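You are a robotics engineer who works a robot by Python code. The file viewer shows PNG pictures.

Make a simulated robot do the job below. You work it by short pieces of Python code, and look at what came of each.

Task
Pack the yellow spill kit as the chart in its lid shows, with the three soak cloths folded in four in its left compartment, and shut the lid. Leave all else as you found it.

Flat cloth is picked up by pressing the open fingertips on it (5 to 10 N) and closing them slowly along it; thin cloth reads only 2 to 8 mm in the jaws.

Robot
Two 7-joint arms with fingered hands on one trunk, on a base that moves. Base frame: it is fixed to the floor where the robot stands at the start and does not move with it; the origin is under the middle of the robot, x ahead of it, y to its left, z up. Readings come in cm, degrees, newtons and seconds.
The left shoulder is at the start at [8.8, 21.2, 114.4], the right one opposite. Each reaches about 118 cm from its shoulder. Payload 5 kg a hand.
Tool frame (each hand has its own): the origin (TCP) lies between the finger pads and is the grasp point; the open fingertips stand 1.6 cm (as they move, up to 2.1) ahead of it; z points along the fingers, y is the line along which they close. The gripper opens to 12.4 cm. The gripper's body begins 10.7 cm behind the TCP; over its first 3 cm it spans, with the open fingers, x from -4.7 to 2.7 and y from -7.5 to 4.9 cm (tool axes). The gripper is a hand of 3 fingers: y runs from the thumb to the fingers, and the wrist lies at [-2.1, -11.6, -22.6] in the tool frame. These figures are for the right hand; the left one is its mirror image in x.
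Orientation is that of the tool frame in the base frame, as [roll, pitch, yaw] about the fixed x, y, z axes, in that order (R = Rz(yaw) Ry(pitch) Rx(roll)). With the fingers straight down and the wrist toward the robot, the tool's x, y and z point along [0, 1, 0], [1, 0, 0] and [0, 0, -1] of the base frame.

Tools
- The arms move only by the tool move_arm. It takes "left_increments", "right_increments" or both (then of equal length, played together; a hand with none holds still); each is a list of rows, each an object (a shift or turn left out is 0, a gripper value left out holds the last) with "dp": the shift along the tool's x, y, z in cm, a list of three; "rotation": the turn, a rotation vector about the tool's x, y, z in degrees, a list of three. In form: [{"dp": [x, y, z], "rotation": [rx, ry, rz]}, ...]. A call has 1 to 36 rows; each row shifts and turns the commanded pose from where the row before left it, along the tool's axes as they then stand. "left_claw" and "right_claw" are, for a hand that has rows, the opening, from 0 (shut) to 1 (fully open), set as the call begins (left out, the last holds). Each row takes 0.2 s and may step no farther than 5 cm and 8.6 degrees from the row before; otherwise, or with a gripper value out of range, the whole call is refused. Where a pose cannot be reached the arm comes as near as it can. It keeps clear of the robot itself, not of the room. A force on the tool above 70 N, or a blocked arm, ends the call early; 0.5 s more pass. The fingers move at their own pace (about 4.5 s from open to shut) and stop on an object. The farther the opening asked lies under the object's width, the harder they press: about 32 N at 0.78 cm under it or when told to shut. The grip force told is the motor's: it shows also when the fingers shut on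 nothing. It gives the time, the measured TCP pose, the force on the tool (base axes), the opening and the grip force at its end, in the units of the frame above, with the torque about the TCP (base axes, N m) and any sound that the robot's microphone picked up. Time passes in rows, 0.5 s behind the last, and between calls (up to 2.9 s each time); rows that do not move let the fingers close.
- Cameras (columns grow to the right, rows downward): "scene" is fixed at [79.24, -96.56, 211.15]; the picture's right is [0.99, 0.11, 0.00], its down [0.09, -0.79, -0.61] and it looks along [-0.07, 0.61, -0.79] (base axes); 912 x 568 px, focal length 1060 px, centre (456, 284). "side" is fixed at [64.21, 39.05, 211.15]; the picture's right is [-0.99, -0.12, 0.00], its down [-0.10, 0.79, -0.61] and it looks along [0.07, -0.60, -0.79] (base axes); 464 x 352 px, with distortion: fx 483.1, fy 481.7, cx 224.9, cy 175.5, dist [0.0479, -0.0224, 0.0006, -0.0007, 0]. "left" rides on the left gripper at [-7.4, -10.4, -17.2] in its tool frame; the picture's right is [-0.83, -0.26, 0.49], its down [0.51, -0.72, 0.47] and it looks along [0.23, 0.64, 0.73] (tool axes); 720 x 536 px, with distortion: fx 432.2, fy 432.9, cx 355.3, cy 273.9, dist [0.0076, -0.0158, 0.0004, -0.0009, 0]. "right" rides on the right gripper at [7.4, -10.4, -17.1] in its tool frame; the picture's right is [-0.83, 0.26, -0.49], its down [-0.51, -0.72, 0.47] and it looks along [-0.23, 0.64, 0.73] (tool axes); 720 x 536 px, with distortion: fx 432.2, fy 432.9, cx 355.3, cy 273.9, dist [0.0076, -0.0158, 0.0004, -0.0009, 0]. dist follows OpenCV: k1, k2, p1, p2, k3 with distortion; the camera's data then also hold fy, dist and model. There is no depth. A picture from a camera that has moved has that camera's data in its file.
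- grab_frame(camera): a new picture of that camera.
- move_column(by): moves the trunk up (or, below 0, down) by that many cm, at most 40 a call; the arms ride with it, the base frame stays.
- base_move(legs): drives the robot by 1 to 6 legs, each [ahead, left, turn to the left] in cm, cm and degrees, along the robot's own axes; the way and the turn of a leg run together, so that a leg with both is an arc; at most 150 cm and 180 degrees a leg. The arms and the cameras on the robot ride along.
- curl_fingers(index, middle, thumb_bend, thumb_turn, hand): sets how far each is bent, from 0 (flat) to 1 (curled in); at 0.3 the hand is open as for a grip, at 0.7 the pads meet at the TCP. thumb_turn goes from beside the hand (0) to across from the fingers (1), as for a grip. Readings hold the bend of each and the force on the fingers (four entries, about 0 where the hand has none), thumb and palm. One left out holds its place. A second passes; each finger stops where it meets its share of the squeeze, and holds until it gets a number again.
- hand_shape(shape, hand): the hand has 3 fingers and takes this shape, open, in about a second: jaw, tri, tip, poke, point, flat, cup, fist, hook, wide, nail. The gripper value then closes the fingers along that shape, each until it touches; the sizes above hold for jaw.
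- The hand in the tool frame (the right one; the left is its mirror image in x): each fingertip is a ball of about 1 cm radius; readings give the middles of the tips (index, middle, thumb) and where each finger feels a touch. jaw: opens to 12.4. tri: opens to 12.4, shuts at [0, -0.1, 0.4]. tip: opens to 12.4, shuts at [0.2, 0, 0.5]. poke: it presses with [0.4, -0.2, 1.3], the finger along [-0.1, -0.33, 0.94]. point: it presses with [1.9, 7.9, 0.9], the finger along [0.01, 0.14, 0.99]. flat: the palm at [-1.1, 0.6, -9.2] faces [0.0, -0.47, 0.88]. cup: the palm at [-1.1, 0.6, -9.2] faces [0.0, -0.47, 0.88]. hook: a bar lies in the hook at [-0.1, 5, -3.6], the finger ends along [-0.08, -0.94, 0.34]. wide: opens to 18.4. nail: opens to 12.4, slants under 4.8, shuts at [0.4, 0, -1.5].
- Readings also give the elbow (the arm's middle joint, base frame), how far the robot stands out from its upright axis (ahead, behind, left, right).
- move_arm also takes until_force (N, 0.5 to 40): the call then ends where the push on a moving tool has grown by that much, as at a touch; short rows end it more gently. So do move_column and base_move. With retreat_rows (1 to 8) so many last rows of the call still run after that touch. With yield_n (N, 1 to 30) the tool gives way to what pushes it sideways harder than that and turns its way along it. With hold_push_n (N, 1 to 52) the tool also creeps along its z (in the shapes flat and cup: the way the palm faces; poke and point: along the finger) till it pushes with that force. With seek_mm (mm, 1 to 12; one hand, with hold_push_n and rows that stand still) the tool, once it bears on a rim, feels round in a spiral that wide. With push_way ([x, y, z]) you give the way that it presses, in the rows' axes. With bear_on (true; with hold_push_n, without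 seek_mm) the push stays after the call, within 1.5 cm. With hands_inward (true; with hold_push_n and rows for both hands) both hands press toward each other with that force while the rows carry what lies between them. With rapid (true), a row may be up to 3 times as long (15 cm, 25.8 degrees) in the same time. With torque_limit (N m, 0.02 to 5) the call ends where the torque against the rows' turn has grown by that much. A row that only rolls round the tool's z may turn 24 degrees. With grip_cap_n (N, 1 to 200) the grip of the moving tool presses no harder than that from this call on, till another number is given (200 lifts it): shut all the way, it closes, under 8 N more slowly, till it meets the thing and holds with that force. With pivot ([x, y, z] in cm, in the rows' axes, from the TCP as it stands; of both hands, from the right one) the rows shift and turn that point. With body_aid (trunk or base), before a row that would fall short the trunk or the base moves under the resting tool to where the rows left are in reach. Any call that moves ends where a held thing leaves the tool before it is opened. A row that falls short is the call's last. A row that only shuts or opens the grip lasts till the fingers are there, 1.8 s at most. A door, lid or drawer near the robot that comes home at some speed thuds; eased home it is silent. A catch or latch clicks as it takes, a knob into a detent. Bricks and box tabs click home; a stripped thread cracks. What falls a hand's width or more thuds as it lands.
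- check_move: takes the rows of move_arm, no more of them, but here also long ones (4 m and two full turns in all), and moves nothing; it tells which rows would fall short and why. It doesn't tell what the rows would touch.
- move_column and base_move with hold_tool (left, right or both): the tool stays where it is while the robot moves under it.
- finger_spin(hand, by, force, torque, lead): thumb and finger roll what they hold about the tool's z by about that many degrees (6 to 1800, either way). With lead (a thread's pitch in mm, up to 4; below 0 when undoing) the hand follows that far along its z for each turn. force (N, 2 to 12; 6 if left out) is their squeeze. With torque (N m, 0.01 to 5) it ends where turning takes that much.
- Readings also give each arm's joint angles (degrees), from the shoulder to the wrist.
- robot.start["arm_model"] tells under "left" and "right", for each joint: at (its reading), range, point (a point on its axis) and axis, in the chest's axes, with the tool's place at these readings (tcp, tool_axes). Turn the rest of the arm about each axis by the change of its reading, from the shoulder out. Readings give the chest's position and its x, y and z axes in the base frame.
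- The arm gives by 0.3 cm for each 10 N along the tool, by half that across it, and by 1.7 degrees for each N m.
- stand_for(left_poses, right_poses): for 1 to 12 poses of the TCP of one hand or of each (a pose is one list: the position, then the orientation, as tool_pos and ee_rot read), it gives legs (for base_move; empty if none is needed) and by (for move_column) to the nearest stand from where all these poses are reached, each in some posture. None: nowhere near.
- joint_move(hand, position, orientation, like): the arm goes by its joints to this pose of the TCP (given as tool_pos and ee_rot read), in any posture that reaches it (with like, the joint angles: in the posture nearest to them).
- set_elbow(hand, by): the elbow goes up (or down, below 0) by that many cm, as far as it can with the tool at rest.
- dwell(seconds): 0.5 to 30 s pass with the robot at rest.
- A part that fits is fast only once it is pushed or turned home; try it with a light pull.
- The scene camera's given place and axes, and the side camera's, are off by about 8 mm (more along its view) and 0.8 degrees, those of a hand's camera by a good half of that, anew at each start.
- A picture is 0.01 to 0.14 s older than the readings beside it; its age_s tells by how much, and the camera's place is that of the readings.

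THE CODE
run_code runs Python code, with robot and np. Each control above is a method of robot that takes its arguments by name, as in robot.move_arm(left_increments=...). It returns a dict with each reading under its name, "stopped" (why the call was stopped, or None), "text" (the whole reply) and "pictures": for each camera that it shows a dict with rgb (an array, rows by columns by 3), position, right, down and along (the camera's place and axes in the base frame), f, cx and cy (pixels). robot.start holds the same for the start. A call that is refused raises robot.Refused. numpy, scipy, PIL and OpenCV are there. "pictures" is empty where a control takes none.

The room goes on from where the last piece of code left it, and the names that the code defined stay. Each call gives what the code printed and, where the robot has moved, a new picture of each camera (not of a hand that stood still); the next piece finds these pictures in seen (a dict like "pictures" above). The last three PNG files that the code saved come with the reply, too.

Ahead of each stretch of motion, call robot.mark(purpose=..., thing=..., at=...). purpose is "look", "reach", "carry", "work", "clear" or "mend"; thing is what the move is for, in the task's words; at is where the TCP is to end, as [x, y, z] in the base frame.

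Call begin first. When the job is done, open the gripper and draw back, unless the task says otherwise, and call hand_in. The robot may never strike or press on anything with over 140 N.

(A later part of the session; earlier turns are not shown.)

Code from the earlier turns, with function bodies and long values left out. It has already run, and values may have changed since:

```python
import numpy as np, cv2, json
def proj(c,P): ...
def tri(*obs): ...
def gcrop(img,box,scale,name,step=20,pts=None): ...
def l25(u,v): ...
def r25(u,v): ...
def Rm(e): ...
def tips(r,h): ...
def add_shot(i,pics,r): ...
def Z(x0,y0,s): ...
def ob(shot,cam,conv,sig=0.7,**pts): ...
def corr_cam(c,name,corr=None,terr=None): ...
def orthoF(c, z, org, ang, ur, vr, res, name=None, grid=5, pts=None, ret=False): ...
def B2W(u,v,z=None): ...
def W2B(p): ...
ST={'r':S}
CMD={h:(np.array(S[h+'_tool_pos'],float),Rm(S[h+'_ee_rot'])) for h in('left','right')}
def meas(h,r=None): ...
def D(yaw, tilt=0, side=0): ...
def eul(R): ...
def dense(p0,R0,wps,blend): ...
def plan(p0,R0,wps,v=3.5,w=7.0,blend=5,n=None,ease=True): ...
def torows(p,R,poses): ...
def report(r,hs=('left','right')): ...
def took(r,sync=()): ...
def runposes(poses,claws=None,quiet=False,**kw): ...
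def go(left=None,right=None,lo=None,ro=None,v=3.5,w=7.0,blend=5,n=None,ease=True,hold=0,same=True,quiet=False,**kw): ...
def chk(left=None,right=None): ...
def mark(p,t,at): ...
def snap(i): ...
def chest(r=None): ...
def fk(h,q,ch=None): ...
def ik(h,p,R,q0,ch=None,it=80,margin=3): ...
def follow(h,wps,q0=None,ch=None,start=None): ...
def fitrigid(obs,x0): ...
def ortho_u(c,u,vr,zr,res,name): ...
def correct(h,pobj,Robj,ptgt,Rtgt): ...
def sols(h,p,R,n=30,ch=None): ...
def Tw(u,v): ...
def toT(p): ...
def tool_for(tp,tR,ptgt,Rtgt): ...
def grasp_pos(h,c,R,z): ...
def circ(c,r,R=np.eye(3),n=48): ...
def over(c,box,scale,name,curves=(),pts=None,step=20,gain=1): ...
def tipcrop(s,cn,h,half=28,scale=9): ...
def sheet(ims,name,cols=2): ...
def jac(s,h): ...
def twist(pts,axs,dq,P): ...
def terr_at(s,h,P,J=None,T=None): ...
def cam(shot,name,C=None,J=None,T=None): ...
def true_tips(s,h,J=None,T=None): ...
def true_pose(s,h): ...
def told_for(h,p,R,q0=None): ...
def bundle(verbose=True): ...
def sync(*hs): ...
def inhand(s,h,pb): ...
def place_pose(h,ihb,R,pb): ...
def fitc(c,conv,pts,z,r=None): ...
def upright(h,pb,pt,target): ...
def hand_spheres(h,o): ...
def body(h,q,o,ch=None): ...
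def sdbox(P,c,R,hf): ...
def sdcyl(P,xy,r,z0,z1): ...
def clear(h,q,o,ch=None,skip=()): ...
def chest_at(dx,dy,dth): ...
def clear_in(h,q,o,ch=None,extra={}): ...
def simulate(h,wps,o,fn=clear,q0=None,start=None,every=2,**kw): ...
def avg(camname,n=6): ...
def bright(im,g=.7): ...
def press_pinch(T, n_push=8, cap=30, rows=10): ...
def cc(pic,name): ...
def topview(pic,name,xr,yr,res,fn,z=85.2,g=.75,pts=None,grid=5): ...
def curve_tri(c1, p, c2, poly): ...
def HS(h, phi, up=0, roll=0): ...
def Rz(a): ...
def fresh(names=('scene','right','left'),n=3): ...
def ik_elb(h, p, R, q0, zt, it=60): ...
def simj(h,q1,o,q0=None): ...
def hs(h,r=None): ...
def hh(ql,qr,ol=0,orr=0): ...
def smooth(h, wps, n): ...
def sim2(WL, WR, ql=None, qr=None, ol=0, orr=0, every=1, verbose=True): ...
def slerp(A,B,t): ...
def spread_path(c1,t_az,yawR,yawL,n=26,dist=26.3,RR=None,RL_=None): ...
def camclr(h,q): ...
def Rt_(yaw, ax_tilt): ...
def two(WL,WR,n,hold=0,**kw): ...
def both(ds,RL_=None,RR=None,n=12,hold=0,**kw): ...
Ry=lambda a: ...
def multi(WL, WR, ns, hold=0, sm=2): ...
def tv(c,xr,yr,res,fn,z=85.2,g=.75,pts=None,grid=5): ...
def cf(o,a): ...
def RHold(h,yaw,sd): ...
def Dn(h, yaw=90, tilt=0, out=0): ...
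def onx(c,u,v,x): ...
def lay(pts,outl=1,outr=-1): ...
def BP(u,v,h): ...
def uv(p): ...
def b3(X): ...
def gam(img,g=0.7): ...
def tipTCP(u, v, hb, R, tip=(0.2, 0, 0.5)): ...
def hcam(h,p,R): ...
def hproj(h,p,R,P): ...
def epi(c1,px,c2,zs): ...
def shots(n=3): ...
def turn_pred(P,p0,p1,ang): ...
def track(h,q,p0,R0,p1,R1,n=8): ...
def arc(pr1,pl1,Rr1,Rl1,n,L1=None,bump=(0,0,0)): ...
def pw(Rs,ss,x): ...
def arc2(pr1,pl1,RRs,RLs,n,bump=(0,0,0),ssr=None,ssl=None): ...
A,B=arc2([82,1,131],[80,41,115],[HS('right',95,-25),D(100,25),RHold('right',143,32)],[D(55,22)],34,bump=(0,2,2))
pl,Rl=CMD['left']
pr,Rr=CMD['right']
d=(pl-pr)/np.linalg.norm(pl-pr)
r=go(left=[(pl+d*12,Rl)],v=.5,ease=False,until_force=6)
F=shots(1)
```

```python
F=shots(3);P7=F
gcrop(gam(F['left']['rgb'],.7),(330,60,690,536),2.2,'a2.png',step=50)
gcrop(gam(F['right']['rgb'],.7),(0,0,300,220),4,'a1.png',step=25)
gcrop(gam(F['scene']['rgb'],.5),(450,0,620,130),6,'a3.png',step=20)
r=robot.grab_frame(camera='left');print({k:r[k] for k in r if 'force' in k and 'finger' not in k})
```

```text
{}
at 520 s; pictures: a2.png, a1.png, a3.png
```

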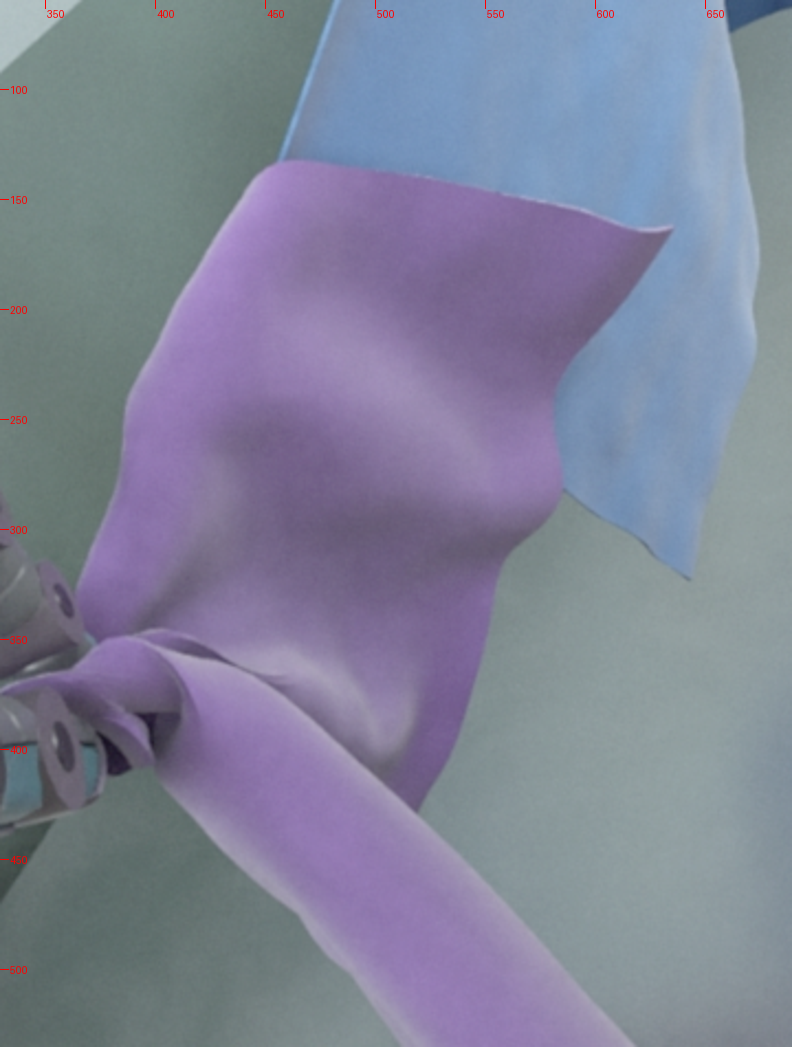

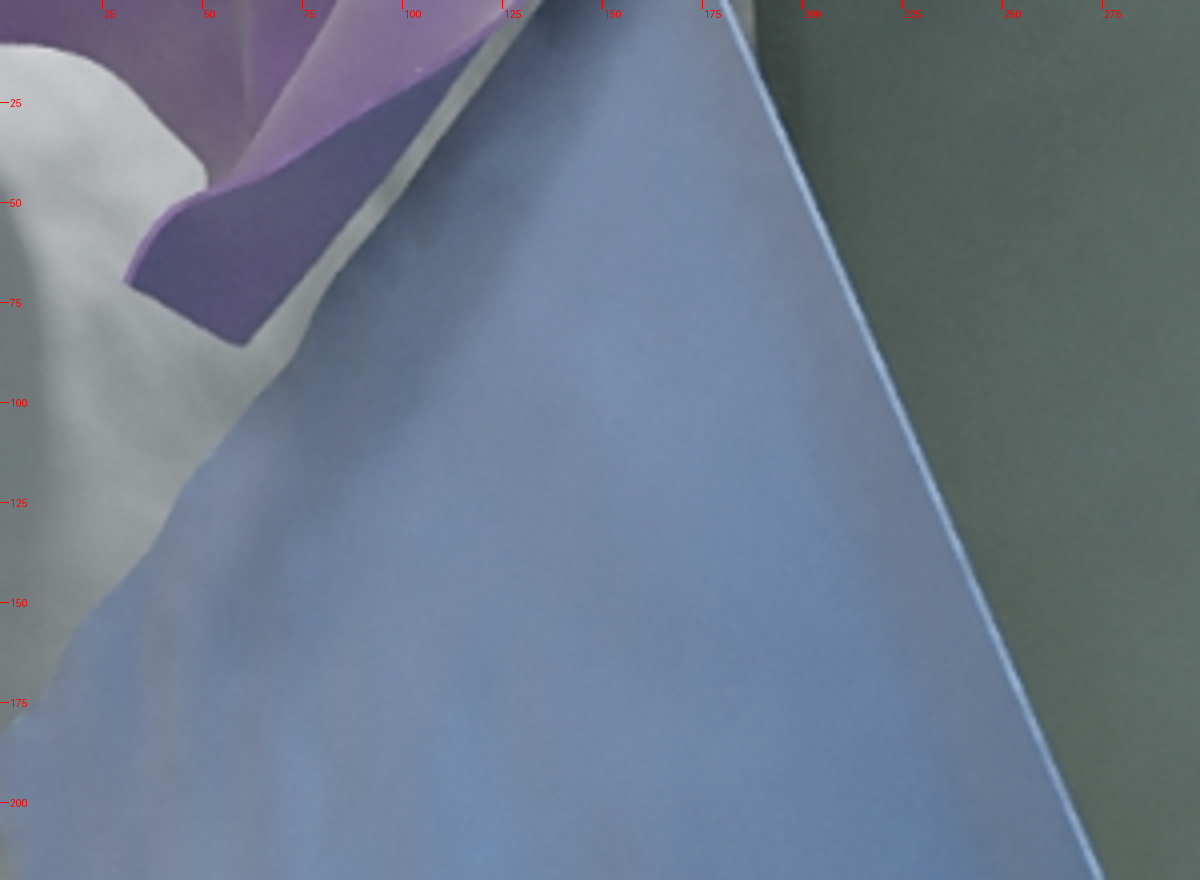

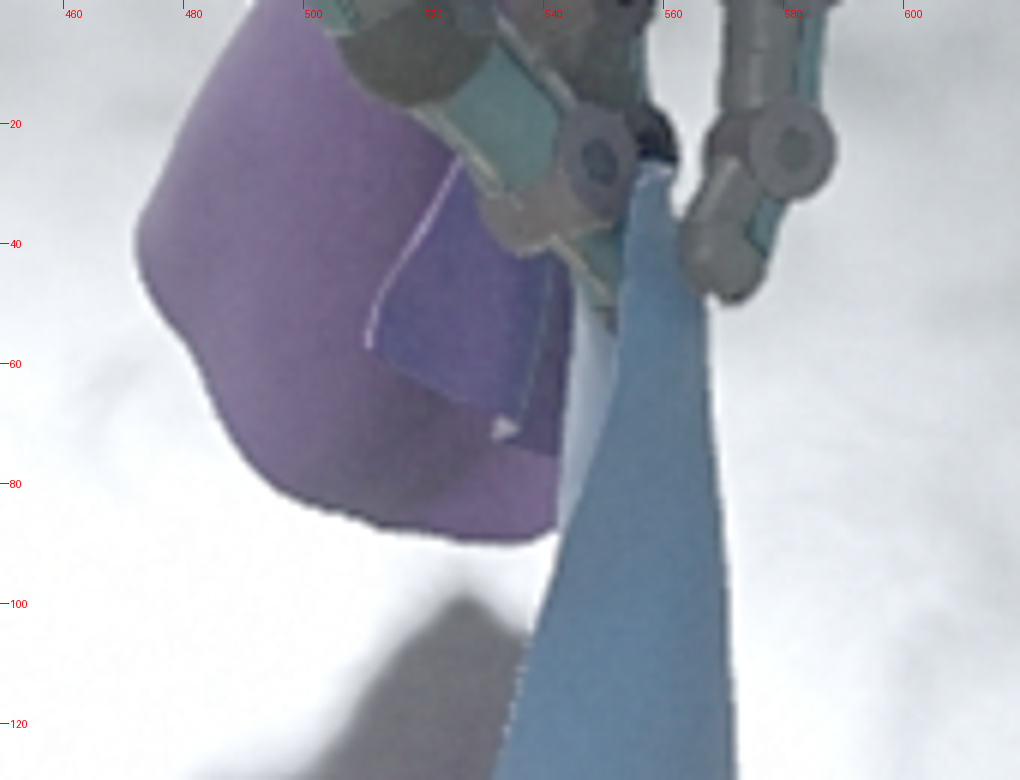

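```python
pl,Rl=CMD['left'];pr,Rr=CMD['right'];d=(pl-pr)/np.linalg.norm(pl-pr)
r=go(left=[(pl+d*9,Rl)],v=.3,ease=False,until_force=8);hs('left');hs('right');print(r['right_ft_force'],np.linalg.norm(meas('left',r)[0]-meas('right',r)[0]))
F=shots(1);P7=F
gcrop(gam(F['right']['rgb'],.7),(0,0,400,536),2,'a1.png',step=50)
```

```text
STOPPED: stopped in row 22 (left hand): the force on the tool changed by as much as was asked; the commanded pose now lies on the row's line, as far along as the tool got
left pos [ 79.49  48.83 112.05] rot [157.7  -0.4  54.9] F [ 0.7 -8.2  2.3] T [-0.19 -0.04 -0.27] open 0.0 grip 29.9 elb [ 21.  66. 122.] q [ 75.  80. -42.  93. 114. -46. -35.]
  | left joints allow a turn about the tool's z of: [150.0, -190.0] | stopped in row 22 (left hand): the force on the tool changed by as much as was asked; the commanded pose now lies on the row's line, as far along as the tool got
  off target left [ 0.12 -3.19  1.37]
left open 0.0 grip 29.9 tips [[-0.83, 0.45, 0.62], [1.58, -0.34, 0.25], [0.22, -0.83, 0.24]] d 1.7 1.45 [0.0, 0.0, 0.0, 0.1, 0.0, 0.0]
right open 0.0 grip 30.1 tips [[0.77, 0.42, 0.41], [-1.77, 0.1, 0.35], [-0.24, -0.79, 0.44]] d 1.58 1.77 [0.0, 0.0, 0.0, 0.0, 0.0, 0.0]
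[-0.7, 8.7, -4.1] 50.63563468546632
at 526 s; pictures: scene, right, left, side, a1.png
```

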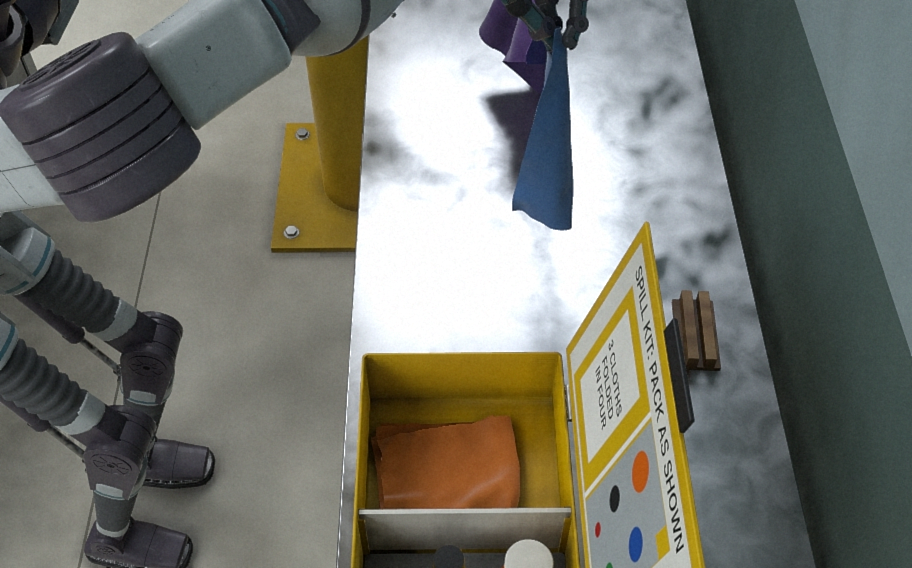

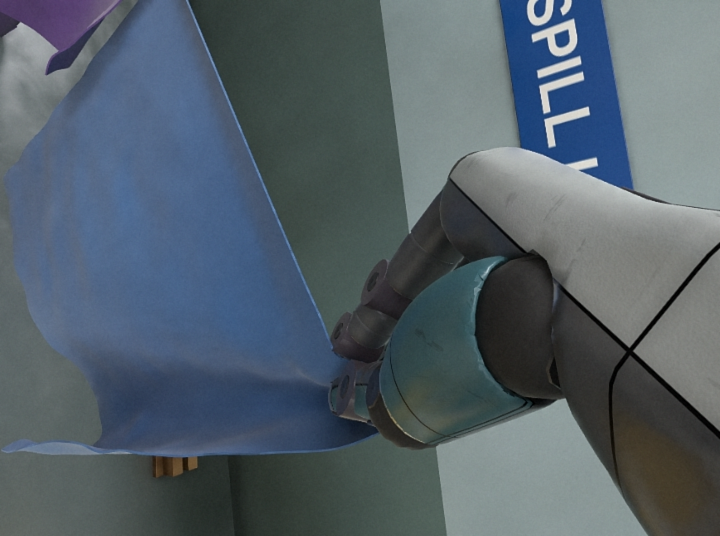

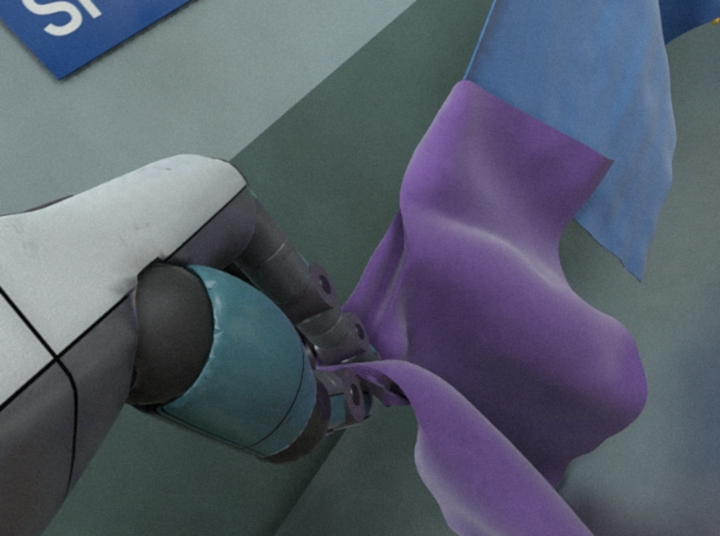

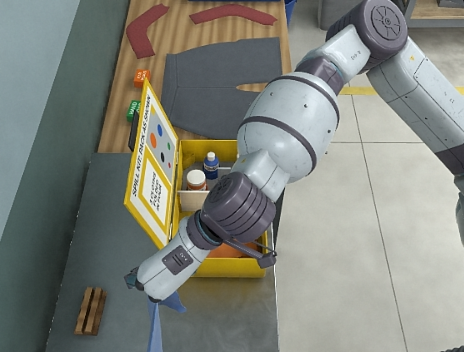

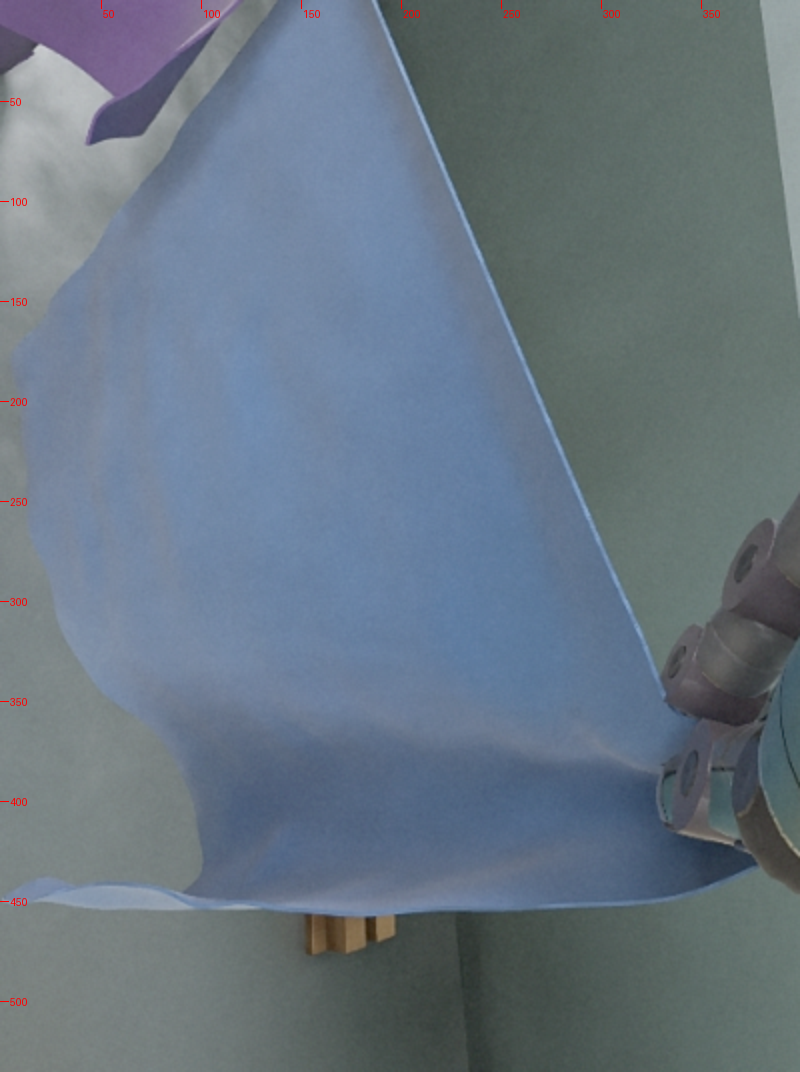

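```python
pl,Rl=CMD['left'];pr,Rr=CMD['right'];d=(pl-pr)/np.linalg.norm(pl-pr)
F0=shots(2)
r=go(left=[(pl+d*4,Rl)],v=.3,ease=False,until_force=9);hs('left');hs('right');print(r['right_ft_force'],np.linalg.norm(meas('left',r)[0]-meas('right',r)[0]))
F=shots(2);P7=F
gcrop(gam(F0['left']['rgb'],.7),(290,20,690,536),2,'a1.png',step=50)
gcrop(gam(F['left']['rgb'],.7),(290,20,690,536),2,'a2.png',step=50)
```

```text
STOPPED: stopped in row 9 (left hand): the force on the tool changed by as much as was asked; the commanded pose now lies on the row's line, as far along as the tool got
left pos [ 79.47  49.86 111.65] rot [157.4  -0.3  54.4] F [  0.3 -10.3   3.3] T [-0.2  -0.07 -0.25] open 0.0 grip 29.8 elb [ 21.  66. 122.] q [ 74.  80. -41.  92. 116. -47. -38.]
  | left joints allow a turn about the tool's z of: [150.0, -190.0] | stopped in row 9 (left hand): the force on the tool changed by as much as was asked; the commanded pose now lies on the row's line, as far along as the tool got
  off target left [ 0.17 -2.68  1.07]
left open 0.0 grip 29.8 tips [[-0.87, 0.64, 0.66], [1.47, -0.25, 0.13], [0.16, -0.8, 0.3]] d 1.81 1.43 [0.1, 0.0, 0.0, 0.1, 0.0, 0.0]
right open 0.0 grip 29.8 tips [[0.77, 0.42, 0.41], [-1.77, 0.1, 0.35], [-0.24, -0.79, 0.44]] d 1.58 1.77 [0.1, 0.1, 0.0, 0.1, 0.0, 0.1]
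[-0.8, 10.7, -4.8] 51.16032349389515
at 530 s; pictures: scene, right, left, side, a1.png, a2.png
```

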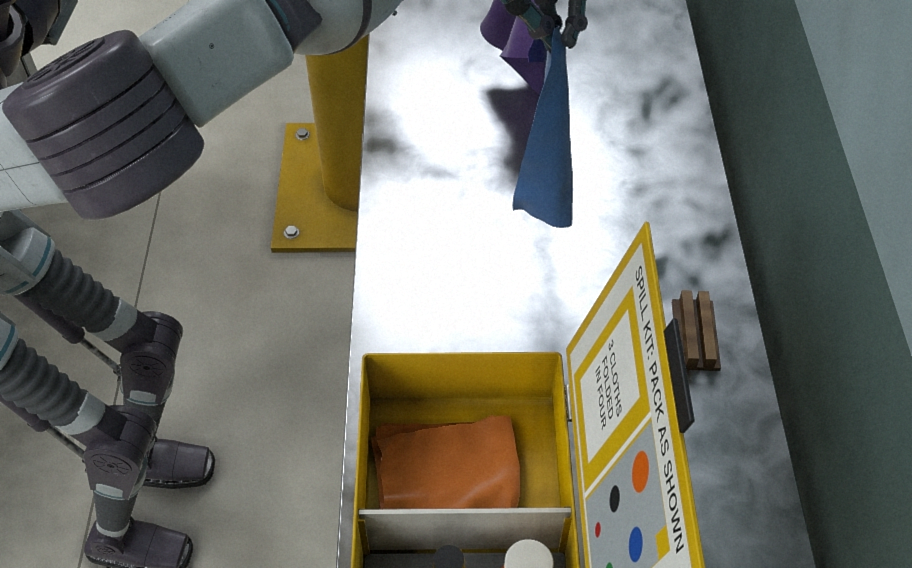

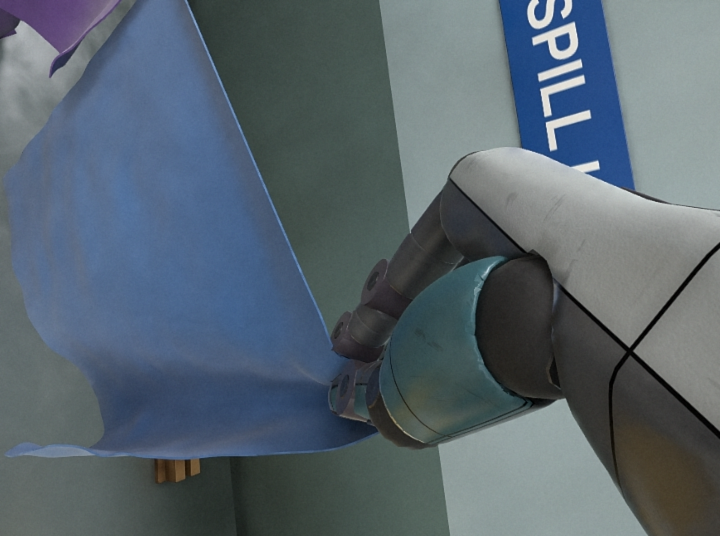

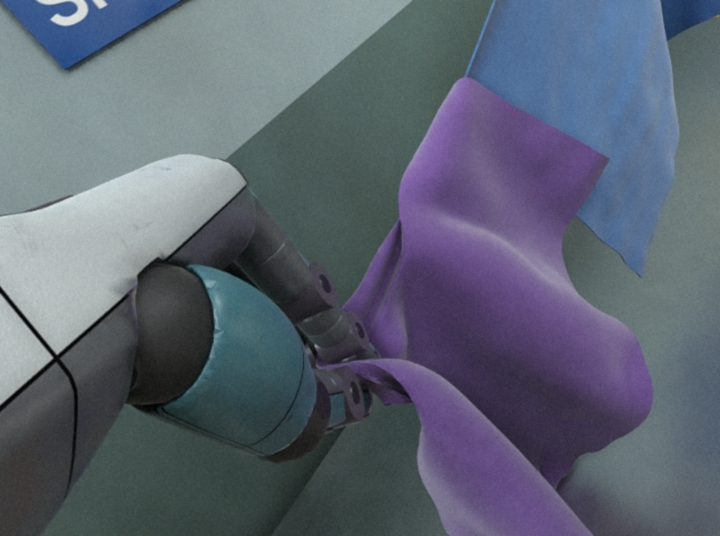

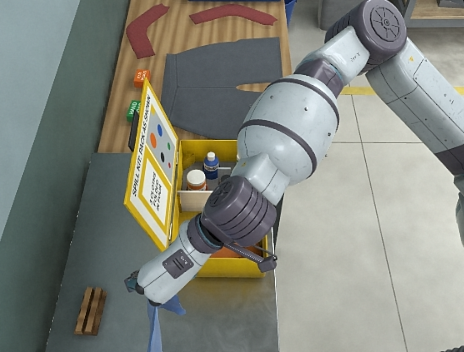

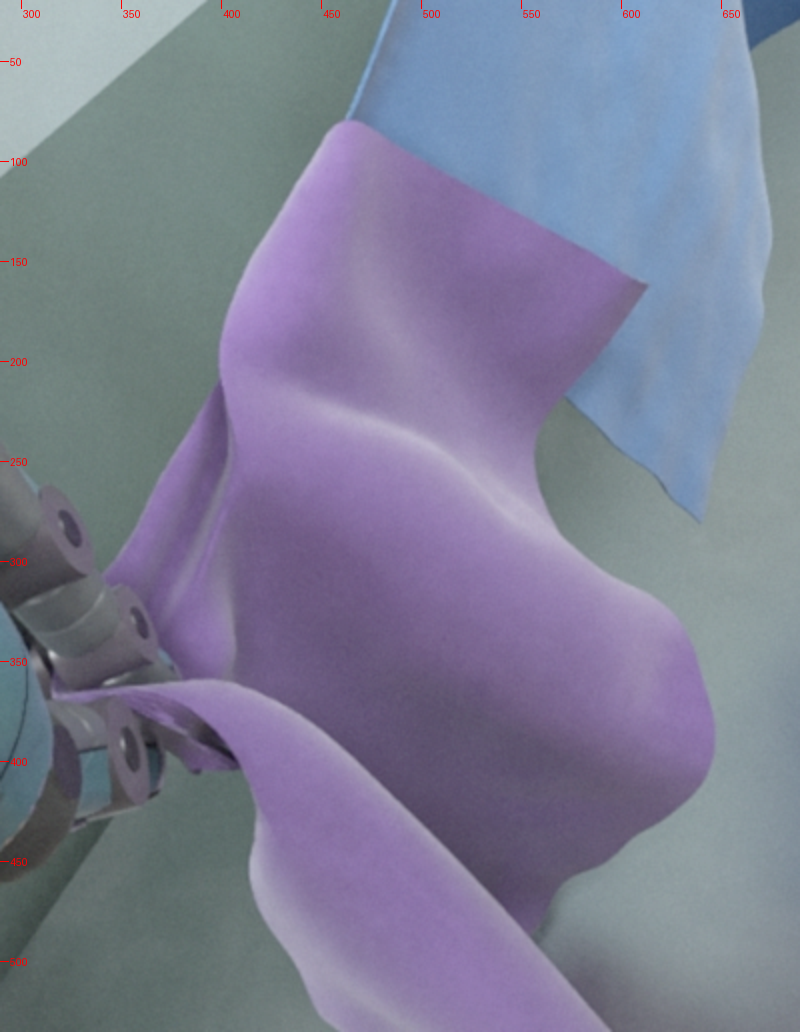

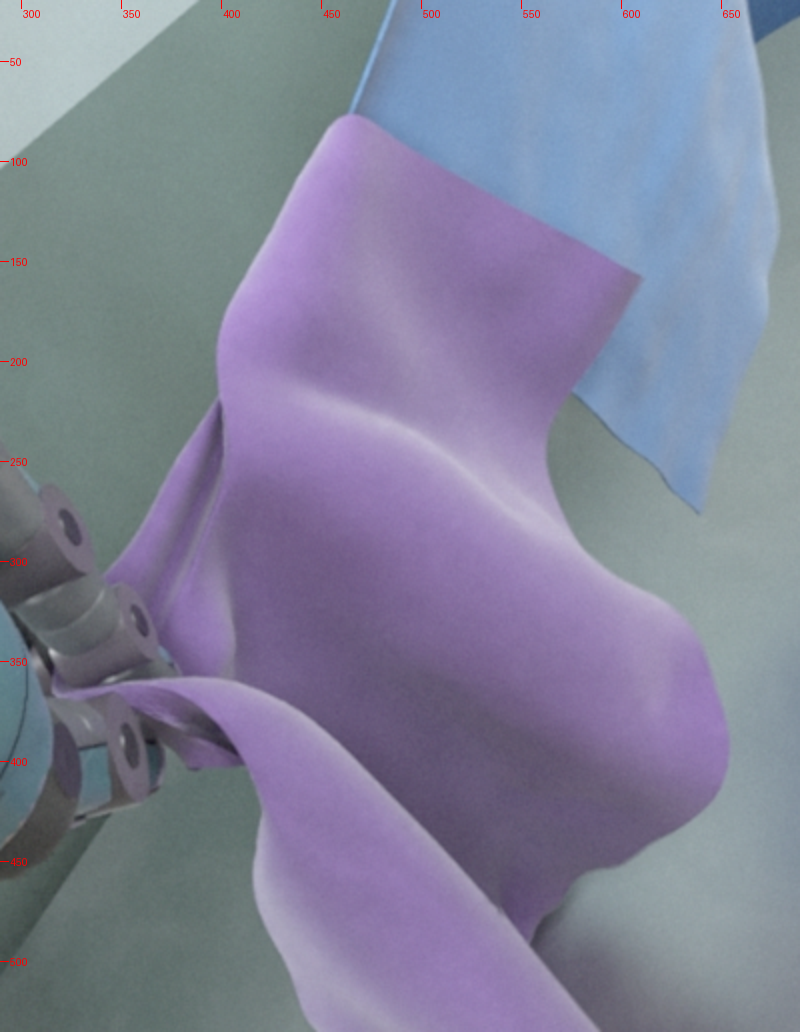

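```python
pl,Rl=CMD['left'];pr,Rr=CMD['right'];d=(pl-pr)/np.linalg.norm(pl-pr)
r=go(left=[(pl+d*3,Rl)],v=.4,ease=False,until_force=18);hs('left');hs('right');print(r['right_ft_force'],np.linalg.norm(meas('left',r)[0]-meas('right',r)[0]))
F=shots(2);P7=F
gcrop(gam(F['left']['rgb'],.7),(290,20,690,536),2,'a2.png',step=50)
```

```text
left pos [ 79.39  52.16 110.66] rot [157.   -0.1  54. ] F [  0.4 -21.3   7.9] T [-0.3  -0.14 -0.43] open 0.0 grip 30.0 elb [ 21.  66. 122.] q [ 72.  80. -40.  89. 120. -48. -43.]
  | left joints allow a turn about the tool's z of: [140.0, -190.0]
  off target left [ 0.06 -0.49  0.11]
left open 0.0 grip 30.0 tips [[-0.99, 0.76, 0.65], [1.47, -0.25, 0.13], [0.19, -0.68, 0.26]] d 1.9 1.36 [0.0, 0.1, 0.0, 0.0, 0.0, 0.0]
right open 0.0 grip 30.1 tips [[0.92, 0.91, 0.69], [-1.77, 0.1, 0.35], [-0.07, -0.49, 0.28]] d 1.76 1.8 [0.0, 0.0, 0.0, 0.0, 0.0, 0.0]
[-1.2, 21.8, -9.2] 53.22866614898405
at 534 s; pictures: scene, right, left, side, a2.png
```

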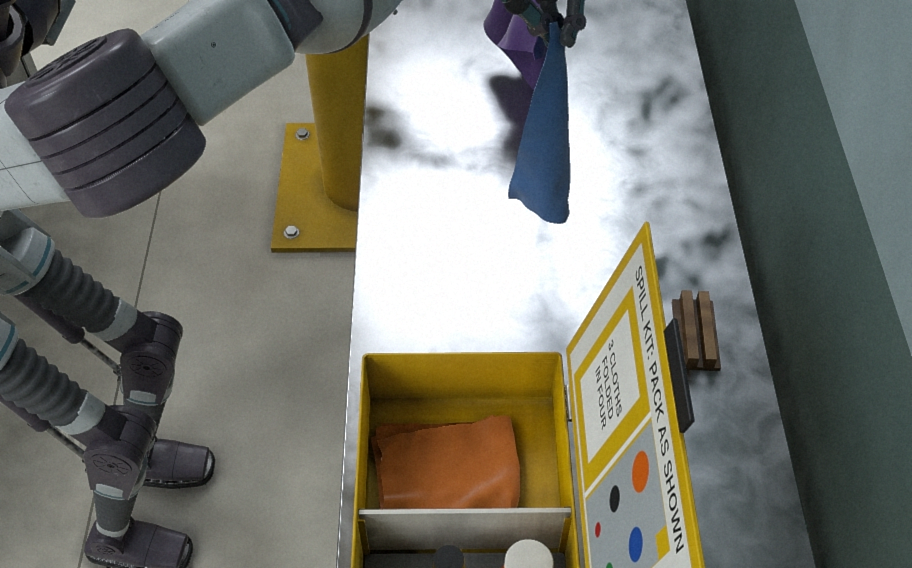

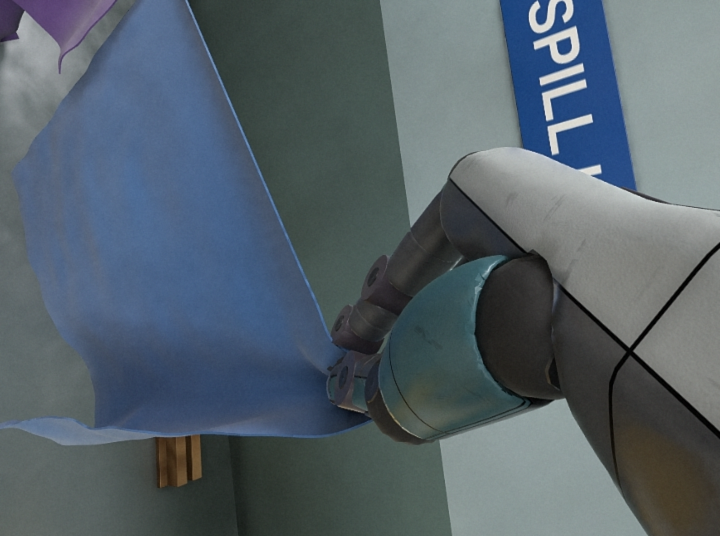

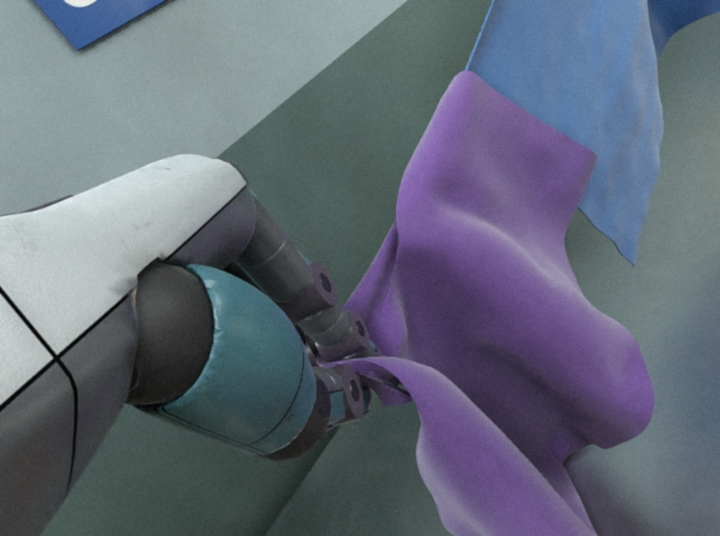

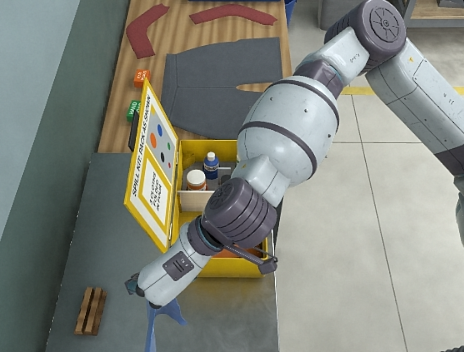

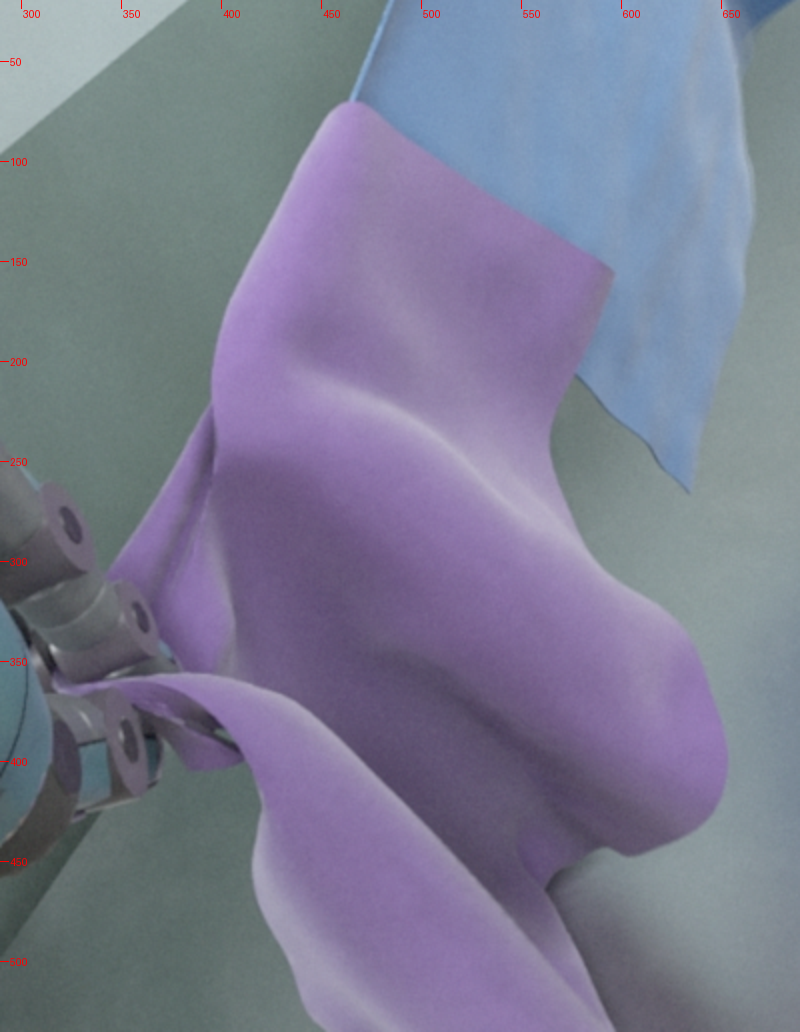

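```python
for i in range(3):
    r=took(robot.dwell(seconds=2));print(r['left_mean force'],r['right_mean force'])
F=shots(3);P8=F
gcrop(gam(F['left']['rgb'],.7),(290,20,690,536),2,'a2.png',step=50)
gcrop(gam(F['right']['rgb'],.7),(0,0,400,536),2,'a1.png',step=50)
gcrop(gam(F['scene']['rgb'],.5),(450,0,620,240),4,'a3.png',step=20)
```

```text
[0.45, -20.91, 7.82] [-1.09, 21.36, -9.01]
[0.44, -20.89, 7.8] [-1.11, 21.34, -9.0]
[0.47, -20.92, 7.81] [-1.09, 21.33, -8.99]
at 542 s; pictures: scene, side, a2.png, a1.png, a3.png
```

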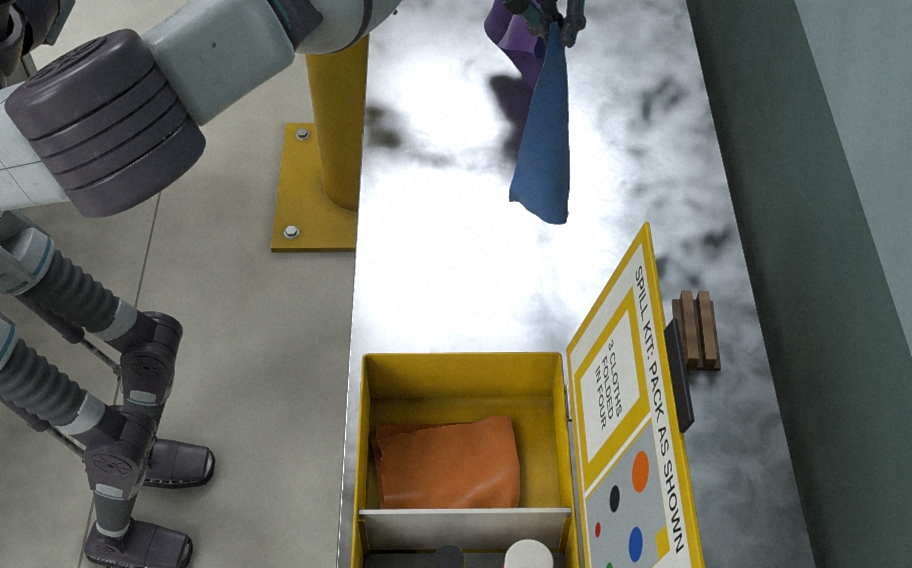

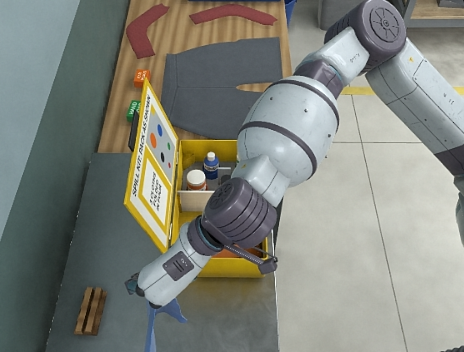

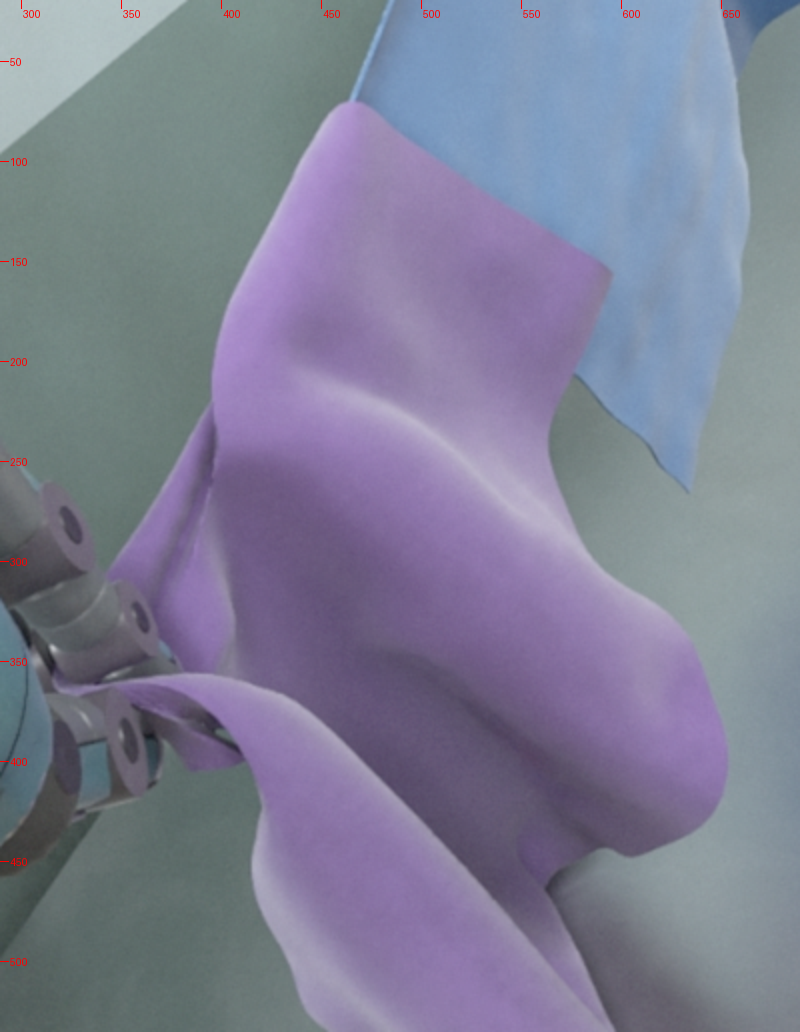

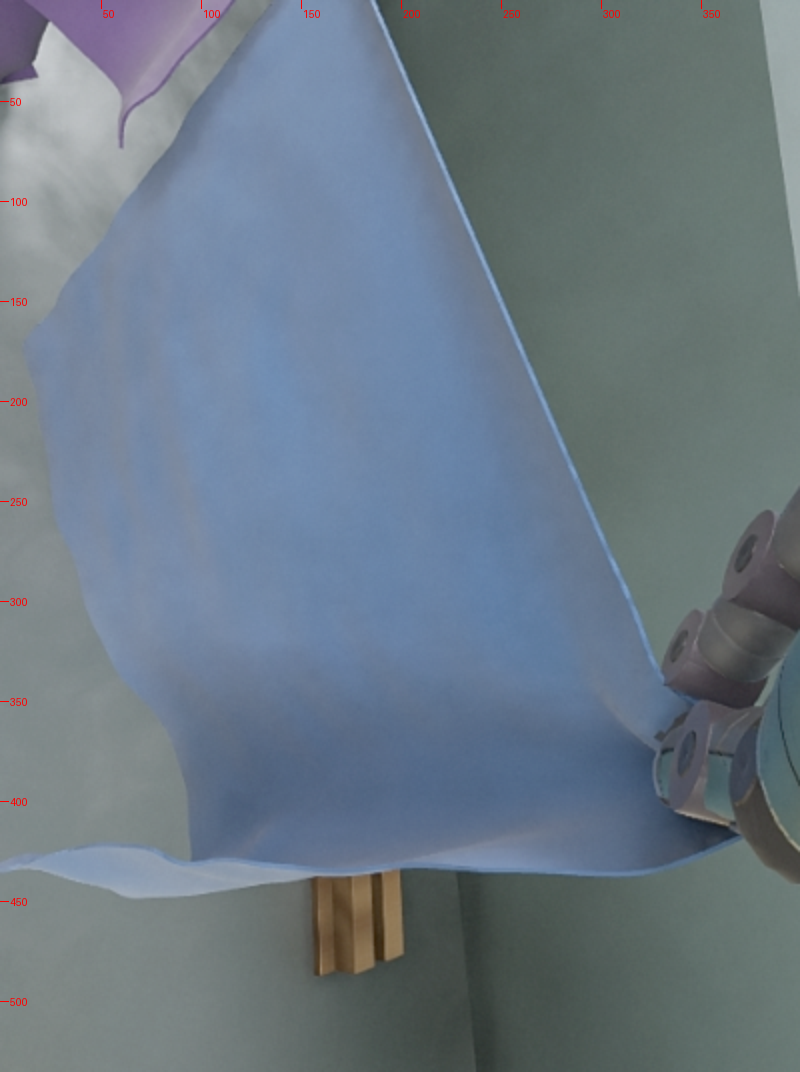

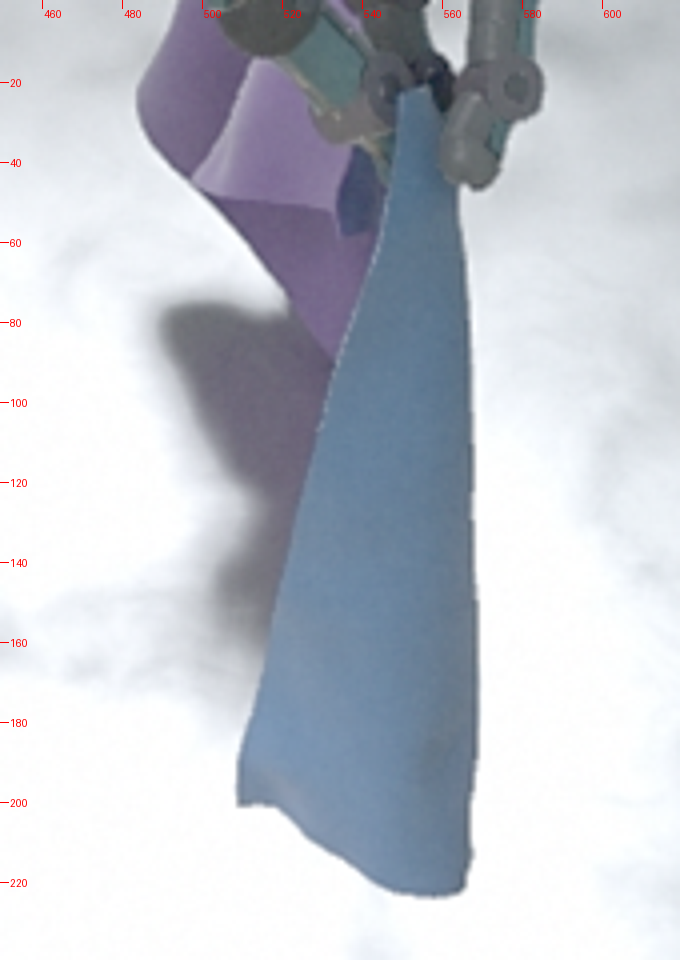

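```python
import time
S=P8['scene'];Rc=P8['right'];Lc=P8['left']
pr_=meas('right',ST['r'])[0];pl_=meas('left',ST['r'])[0];print(pr_,pl_)
c=tri((S,508,201),(Rc,-2,433));print('near bottom corner',c,np.linalg.norm(c[0]-pr_))
c2=tri((Lc,635,265),(Rc,12,172));print('far bottom corner',c2,np.linalg.norm(c2[0]-c[0]),np.linalg.norm(c2[0]-pl_))
# the blue's hanging far edge in both hand cameras
eR=[(12,172),(30,140),(60,105),(90,55),(135,0)]
for px in [(610,237),(580,208)]: print(px,curve_tri(Lc,px,Rc,eR))
d=(pl_-pr_)/np.linalg.norm(pl_-pr_)
for s in (20,25,30,34,38,42,46,50): print(s,(pr_+d*s).round(1),np.round(proj(Lc,pr_+d*s),0),np.round(proj(Rc,pr_+d*s),0),round(np.linalg.norm(pr_+d*s-c2[0]),1))
print('purple corner',tri((Lc,596,153),(Rc,60,73)))
```

```text
[ 81.8    2.66 130.16] [ 79.34  52.17 110.67]
near bottom corner (array([ 77.7 ,   0.13, 103.74]), [0.1, 0.1]) 26.85567537784146
far bottom corner (array([82.32, 23.95, 91.3 ]), [0.05, 0.05]) 27.267020372603966 34.35761487647244
(610, 237) (array([82.  , 26.21, 96.77]), 0.03)
(580, 208) (array([ 82.12,  28.11, 101.53]), 0.02)
20 [ 80.9  21.3 122.8] [[ 534. -125.]] [[223.  69.]] 31.7
25 [ 80.6  25.9 121. ] [[512. -67.]] [[198.  12.]] 29.8
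30 [ 80.4  30.5 119.2] [[487.  -4.]] [[176. -38.]] 28.7
34 [ 80.2  34.3 117.7] [[466.  51.]] [[161. -74.]] 28.4
38 [ 80.   38.  116.3] [[443. 110.]] [[ 146. -107.]] 28.7
42 [ 79.9  41.7 114.8] [[418. 174.]] [[ 134. -137.]] 29.5
46 [ 79.7  45.4 113.3] [[392. 242.]] [[ 122. -164.]] 30.9
50 [ 79.5  49.1 111.9] [[363. 315.]] [[ 112. -188.]] 32.6
purple corner (array([ 79.72,  27.41, 105.88]), [0.02, 0.02])
at 542 s; pictures: none, as the robot has not moved
```

```python
pl,Rl=CMD['left'];pr,Rr=CMD['right'];d=(pl-pr)/np.linalg.norm(pl-pr);J=np.array([80.2,35,117.7])
for yaw,sd in [(143,32),(130,32),(120,32),(120,20),(110,25),(130,15)]:
    R=RHold('right',yaw,sd);print(yaw,sd,hproj('right',pr,R,J))
Rn=RHold('right',118,25)
q=simulate('right',[(pr,Rn)],0);print(camclr('right',q))
mark('look','blue soak cloth',pr)
A,B=two([(pl-d*3.2,Rl)],[(pr,Rn)],10,hold=2)
r=runposes({'left':A,'right':B});hs('left');hs('right')
F=shots(4);P9=F
u,v=proj(F['right'],J-d*1.5).ravel()[:2];print(u,v)
gcrop(gam(F['right']['rgb'],.7),(int(max(0,u-70)),int(max(0,v-60)),int(u+70),int(v+70)),8,'a1.png',step=10)
gcrop(gam(F['left']['rgb'],.7),(390,20,560,200),6,'a2.png',step=10)
```

```text
143 32 [ 164. -106.]
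130 32 [  47. -201.]
120 32 [ -92. -291.]
120 20 [ -65. -122.]
110 25 [-255. -246.]
130 15 [ 56. -40.]
{'ik': (np.float64(-0.0), [82.0, 1.0, 131.0])} q [ 155.   20. -111.   95.   84.  -69.   40.] elb [ 47. -37. 156.]
8.6
left pos [ 79.5   49.82 111.54] rot [157.6  -0.3  54.6] F [ 0.5 -5.8  2. ] T [-0.16  0.   -0.23] open 0.0 grip 30.3 elb [ 21.  66. 122.] q [ 73.  80. -41.  92. 115. -47. -38.]
right pos [ 82.02   2.11 130.4 ] rot [179.4  24.1 117.4] F [-0.4  6.5 -3.1] T [ 0.04 -0.08 -0.01] open 0.0 grip 30.4 elb [ 48. -37. 154.] q [ 151.   20. -108.   95.   82.  -71.   41.]
  | left joints allow a turn about the tool's z of: [150.0, -190.0] | right joints allow a turn about the tool's z of: [140.0, -130.0]
  off target right [ 0.02  1.11 -0.6 ]
left open 0.0 grip 30.3 tips [[-0.87, 0.62, 0.64], [1.47, -0.25, 0.13], [0.19, -0.68, 0.26]] d 1.72 1.36 [0.0, 0.0, 0.1, 0.0, 0.0, 0.0]
right open 0.0 grip 30.4 tips [[0.92, 0.91, 0.69], [-1.77, 0.1, 0.35], [-0.05, -0.2, 0.24]] d 1.54 1.75 [0.0, 0.0, 0.1, 0.1, 0.1, 0.0]
-70.82585500551869 -129.82622369663892
Traceback (most recent call last):
  File "code227", line 11, in <module>
    gcrop(gam(F['right']['rgb'],.7),(int(max(0,u-70)),int(max(0,v-60)),int(u+70),int(v+70)),8,'a1.png',step=10)
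    ~~~~~^^^^^^^^^^^^^^^^^^^^^^^^^^^^^^^^^^^^^^^^^^^^^^^^^^^^^^^^^^^^^^^^^^^^^^^^^^^^^^^^^^^^^^^^^^^^^^^^^^^^^^
  File "code2", line 31, in gcrop
    im=Image.fromarray(np.ascontiguousarray(img[y0:y1,x0:x1])).resize((int((x1-x0)*scale),int((y1-y0)*scale)),Image.BICUBIC)
ValueError: height and width must be > 0
at 545 s; pictures: scene, right, left, side
```

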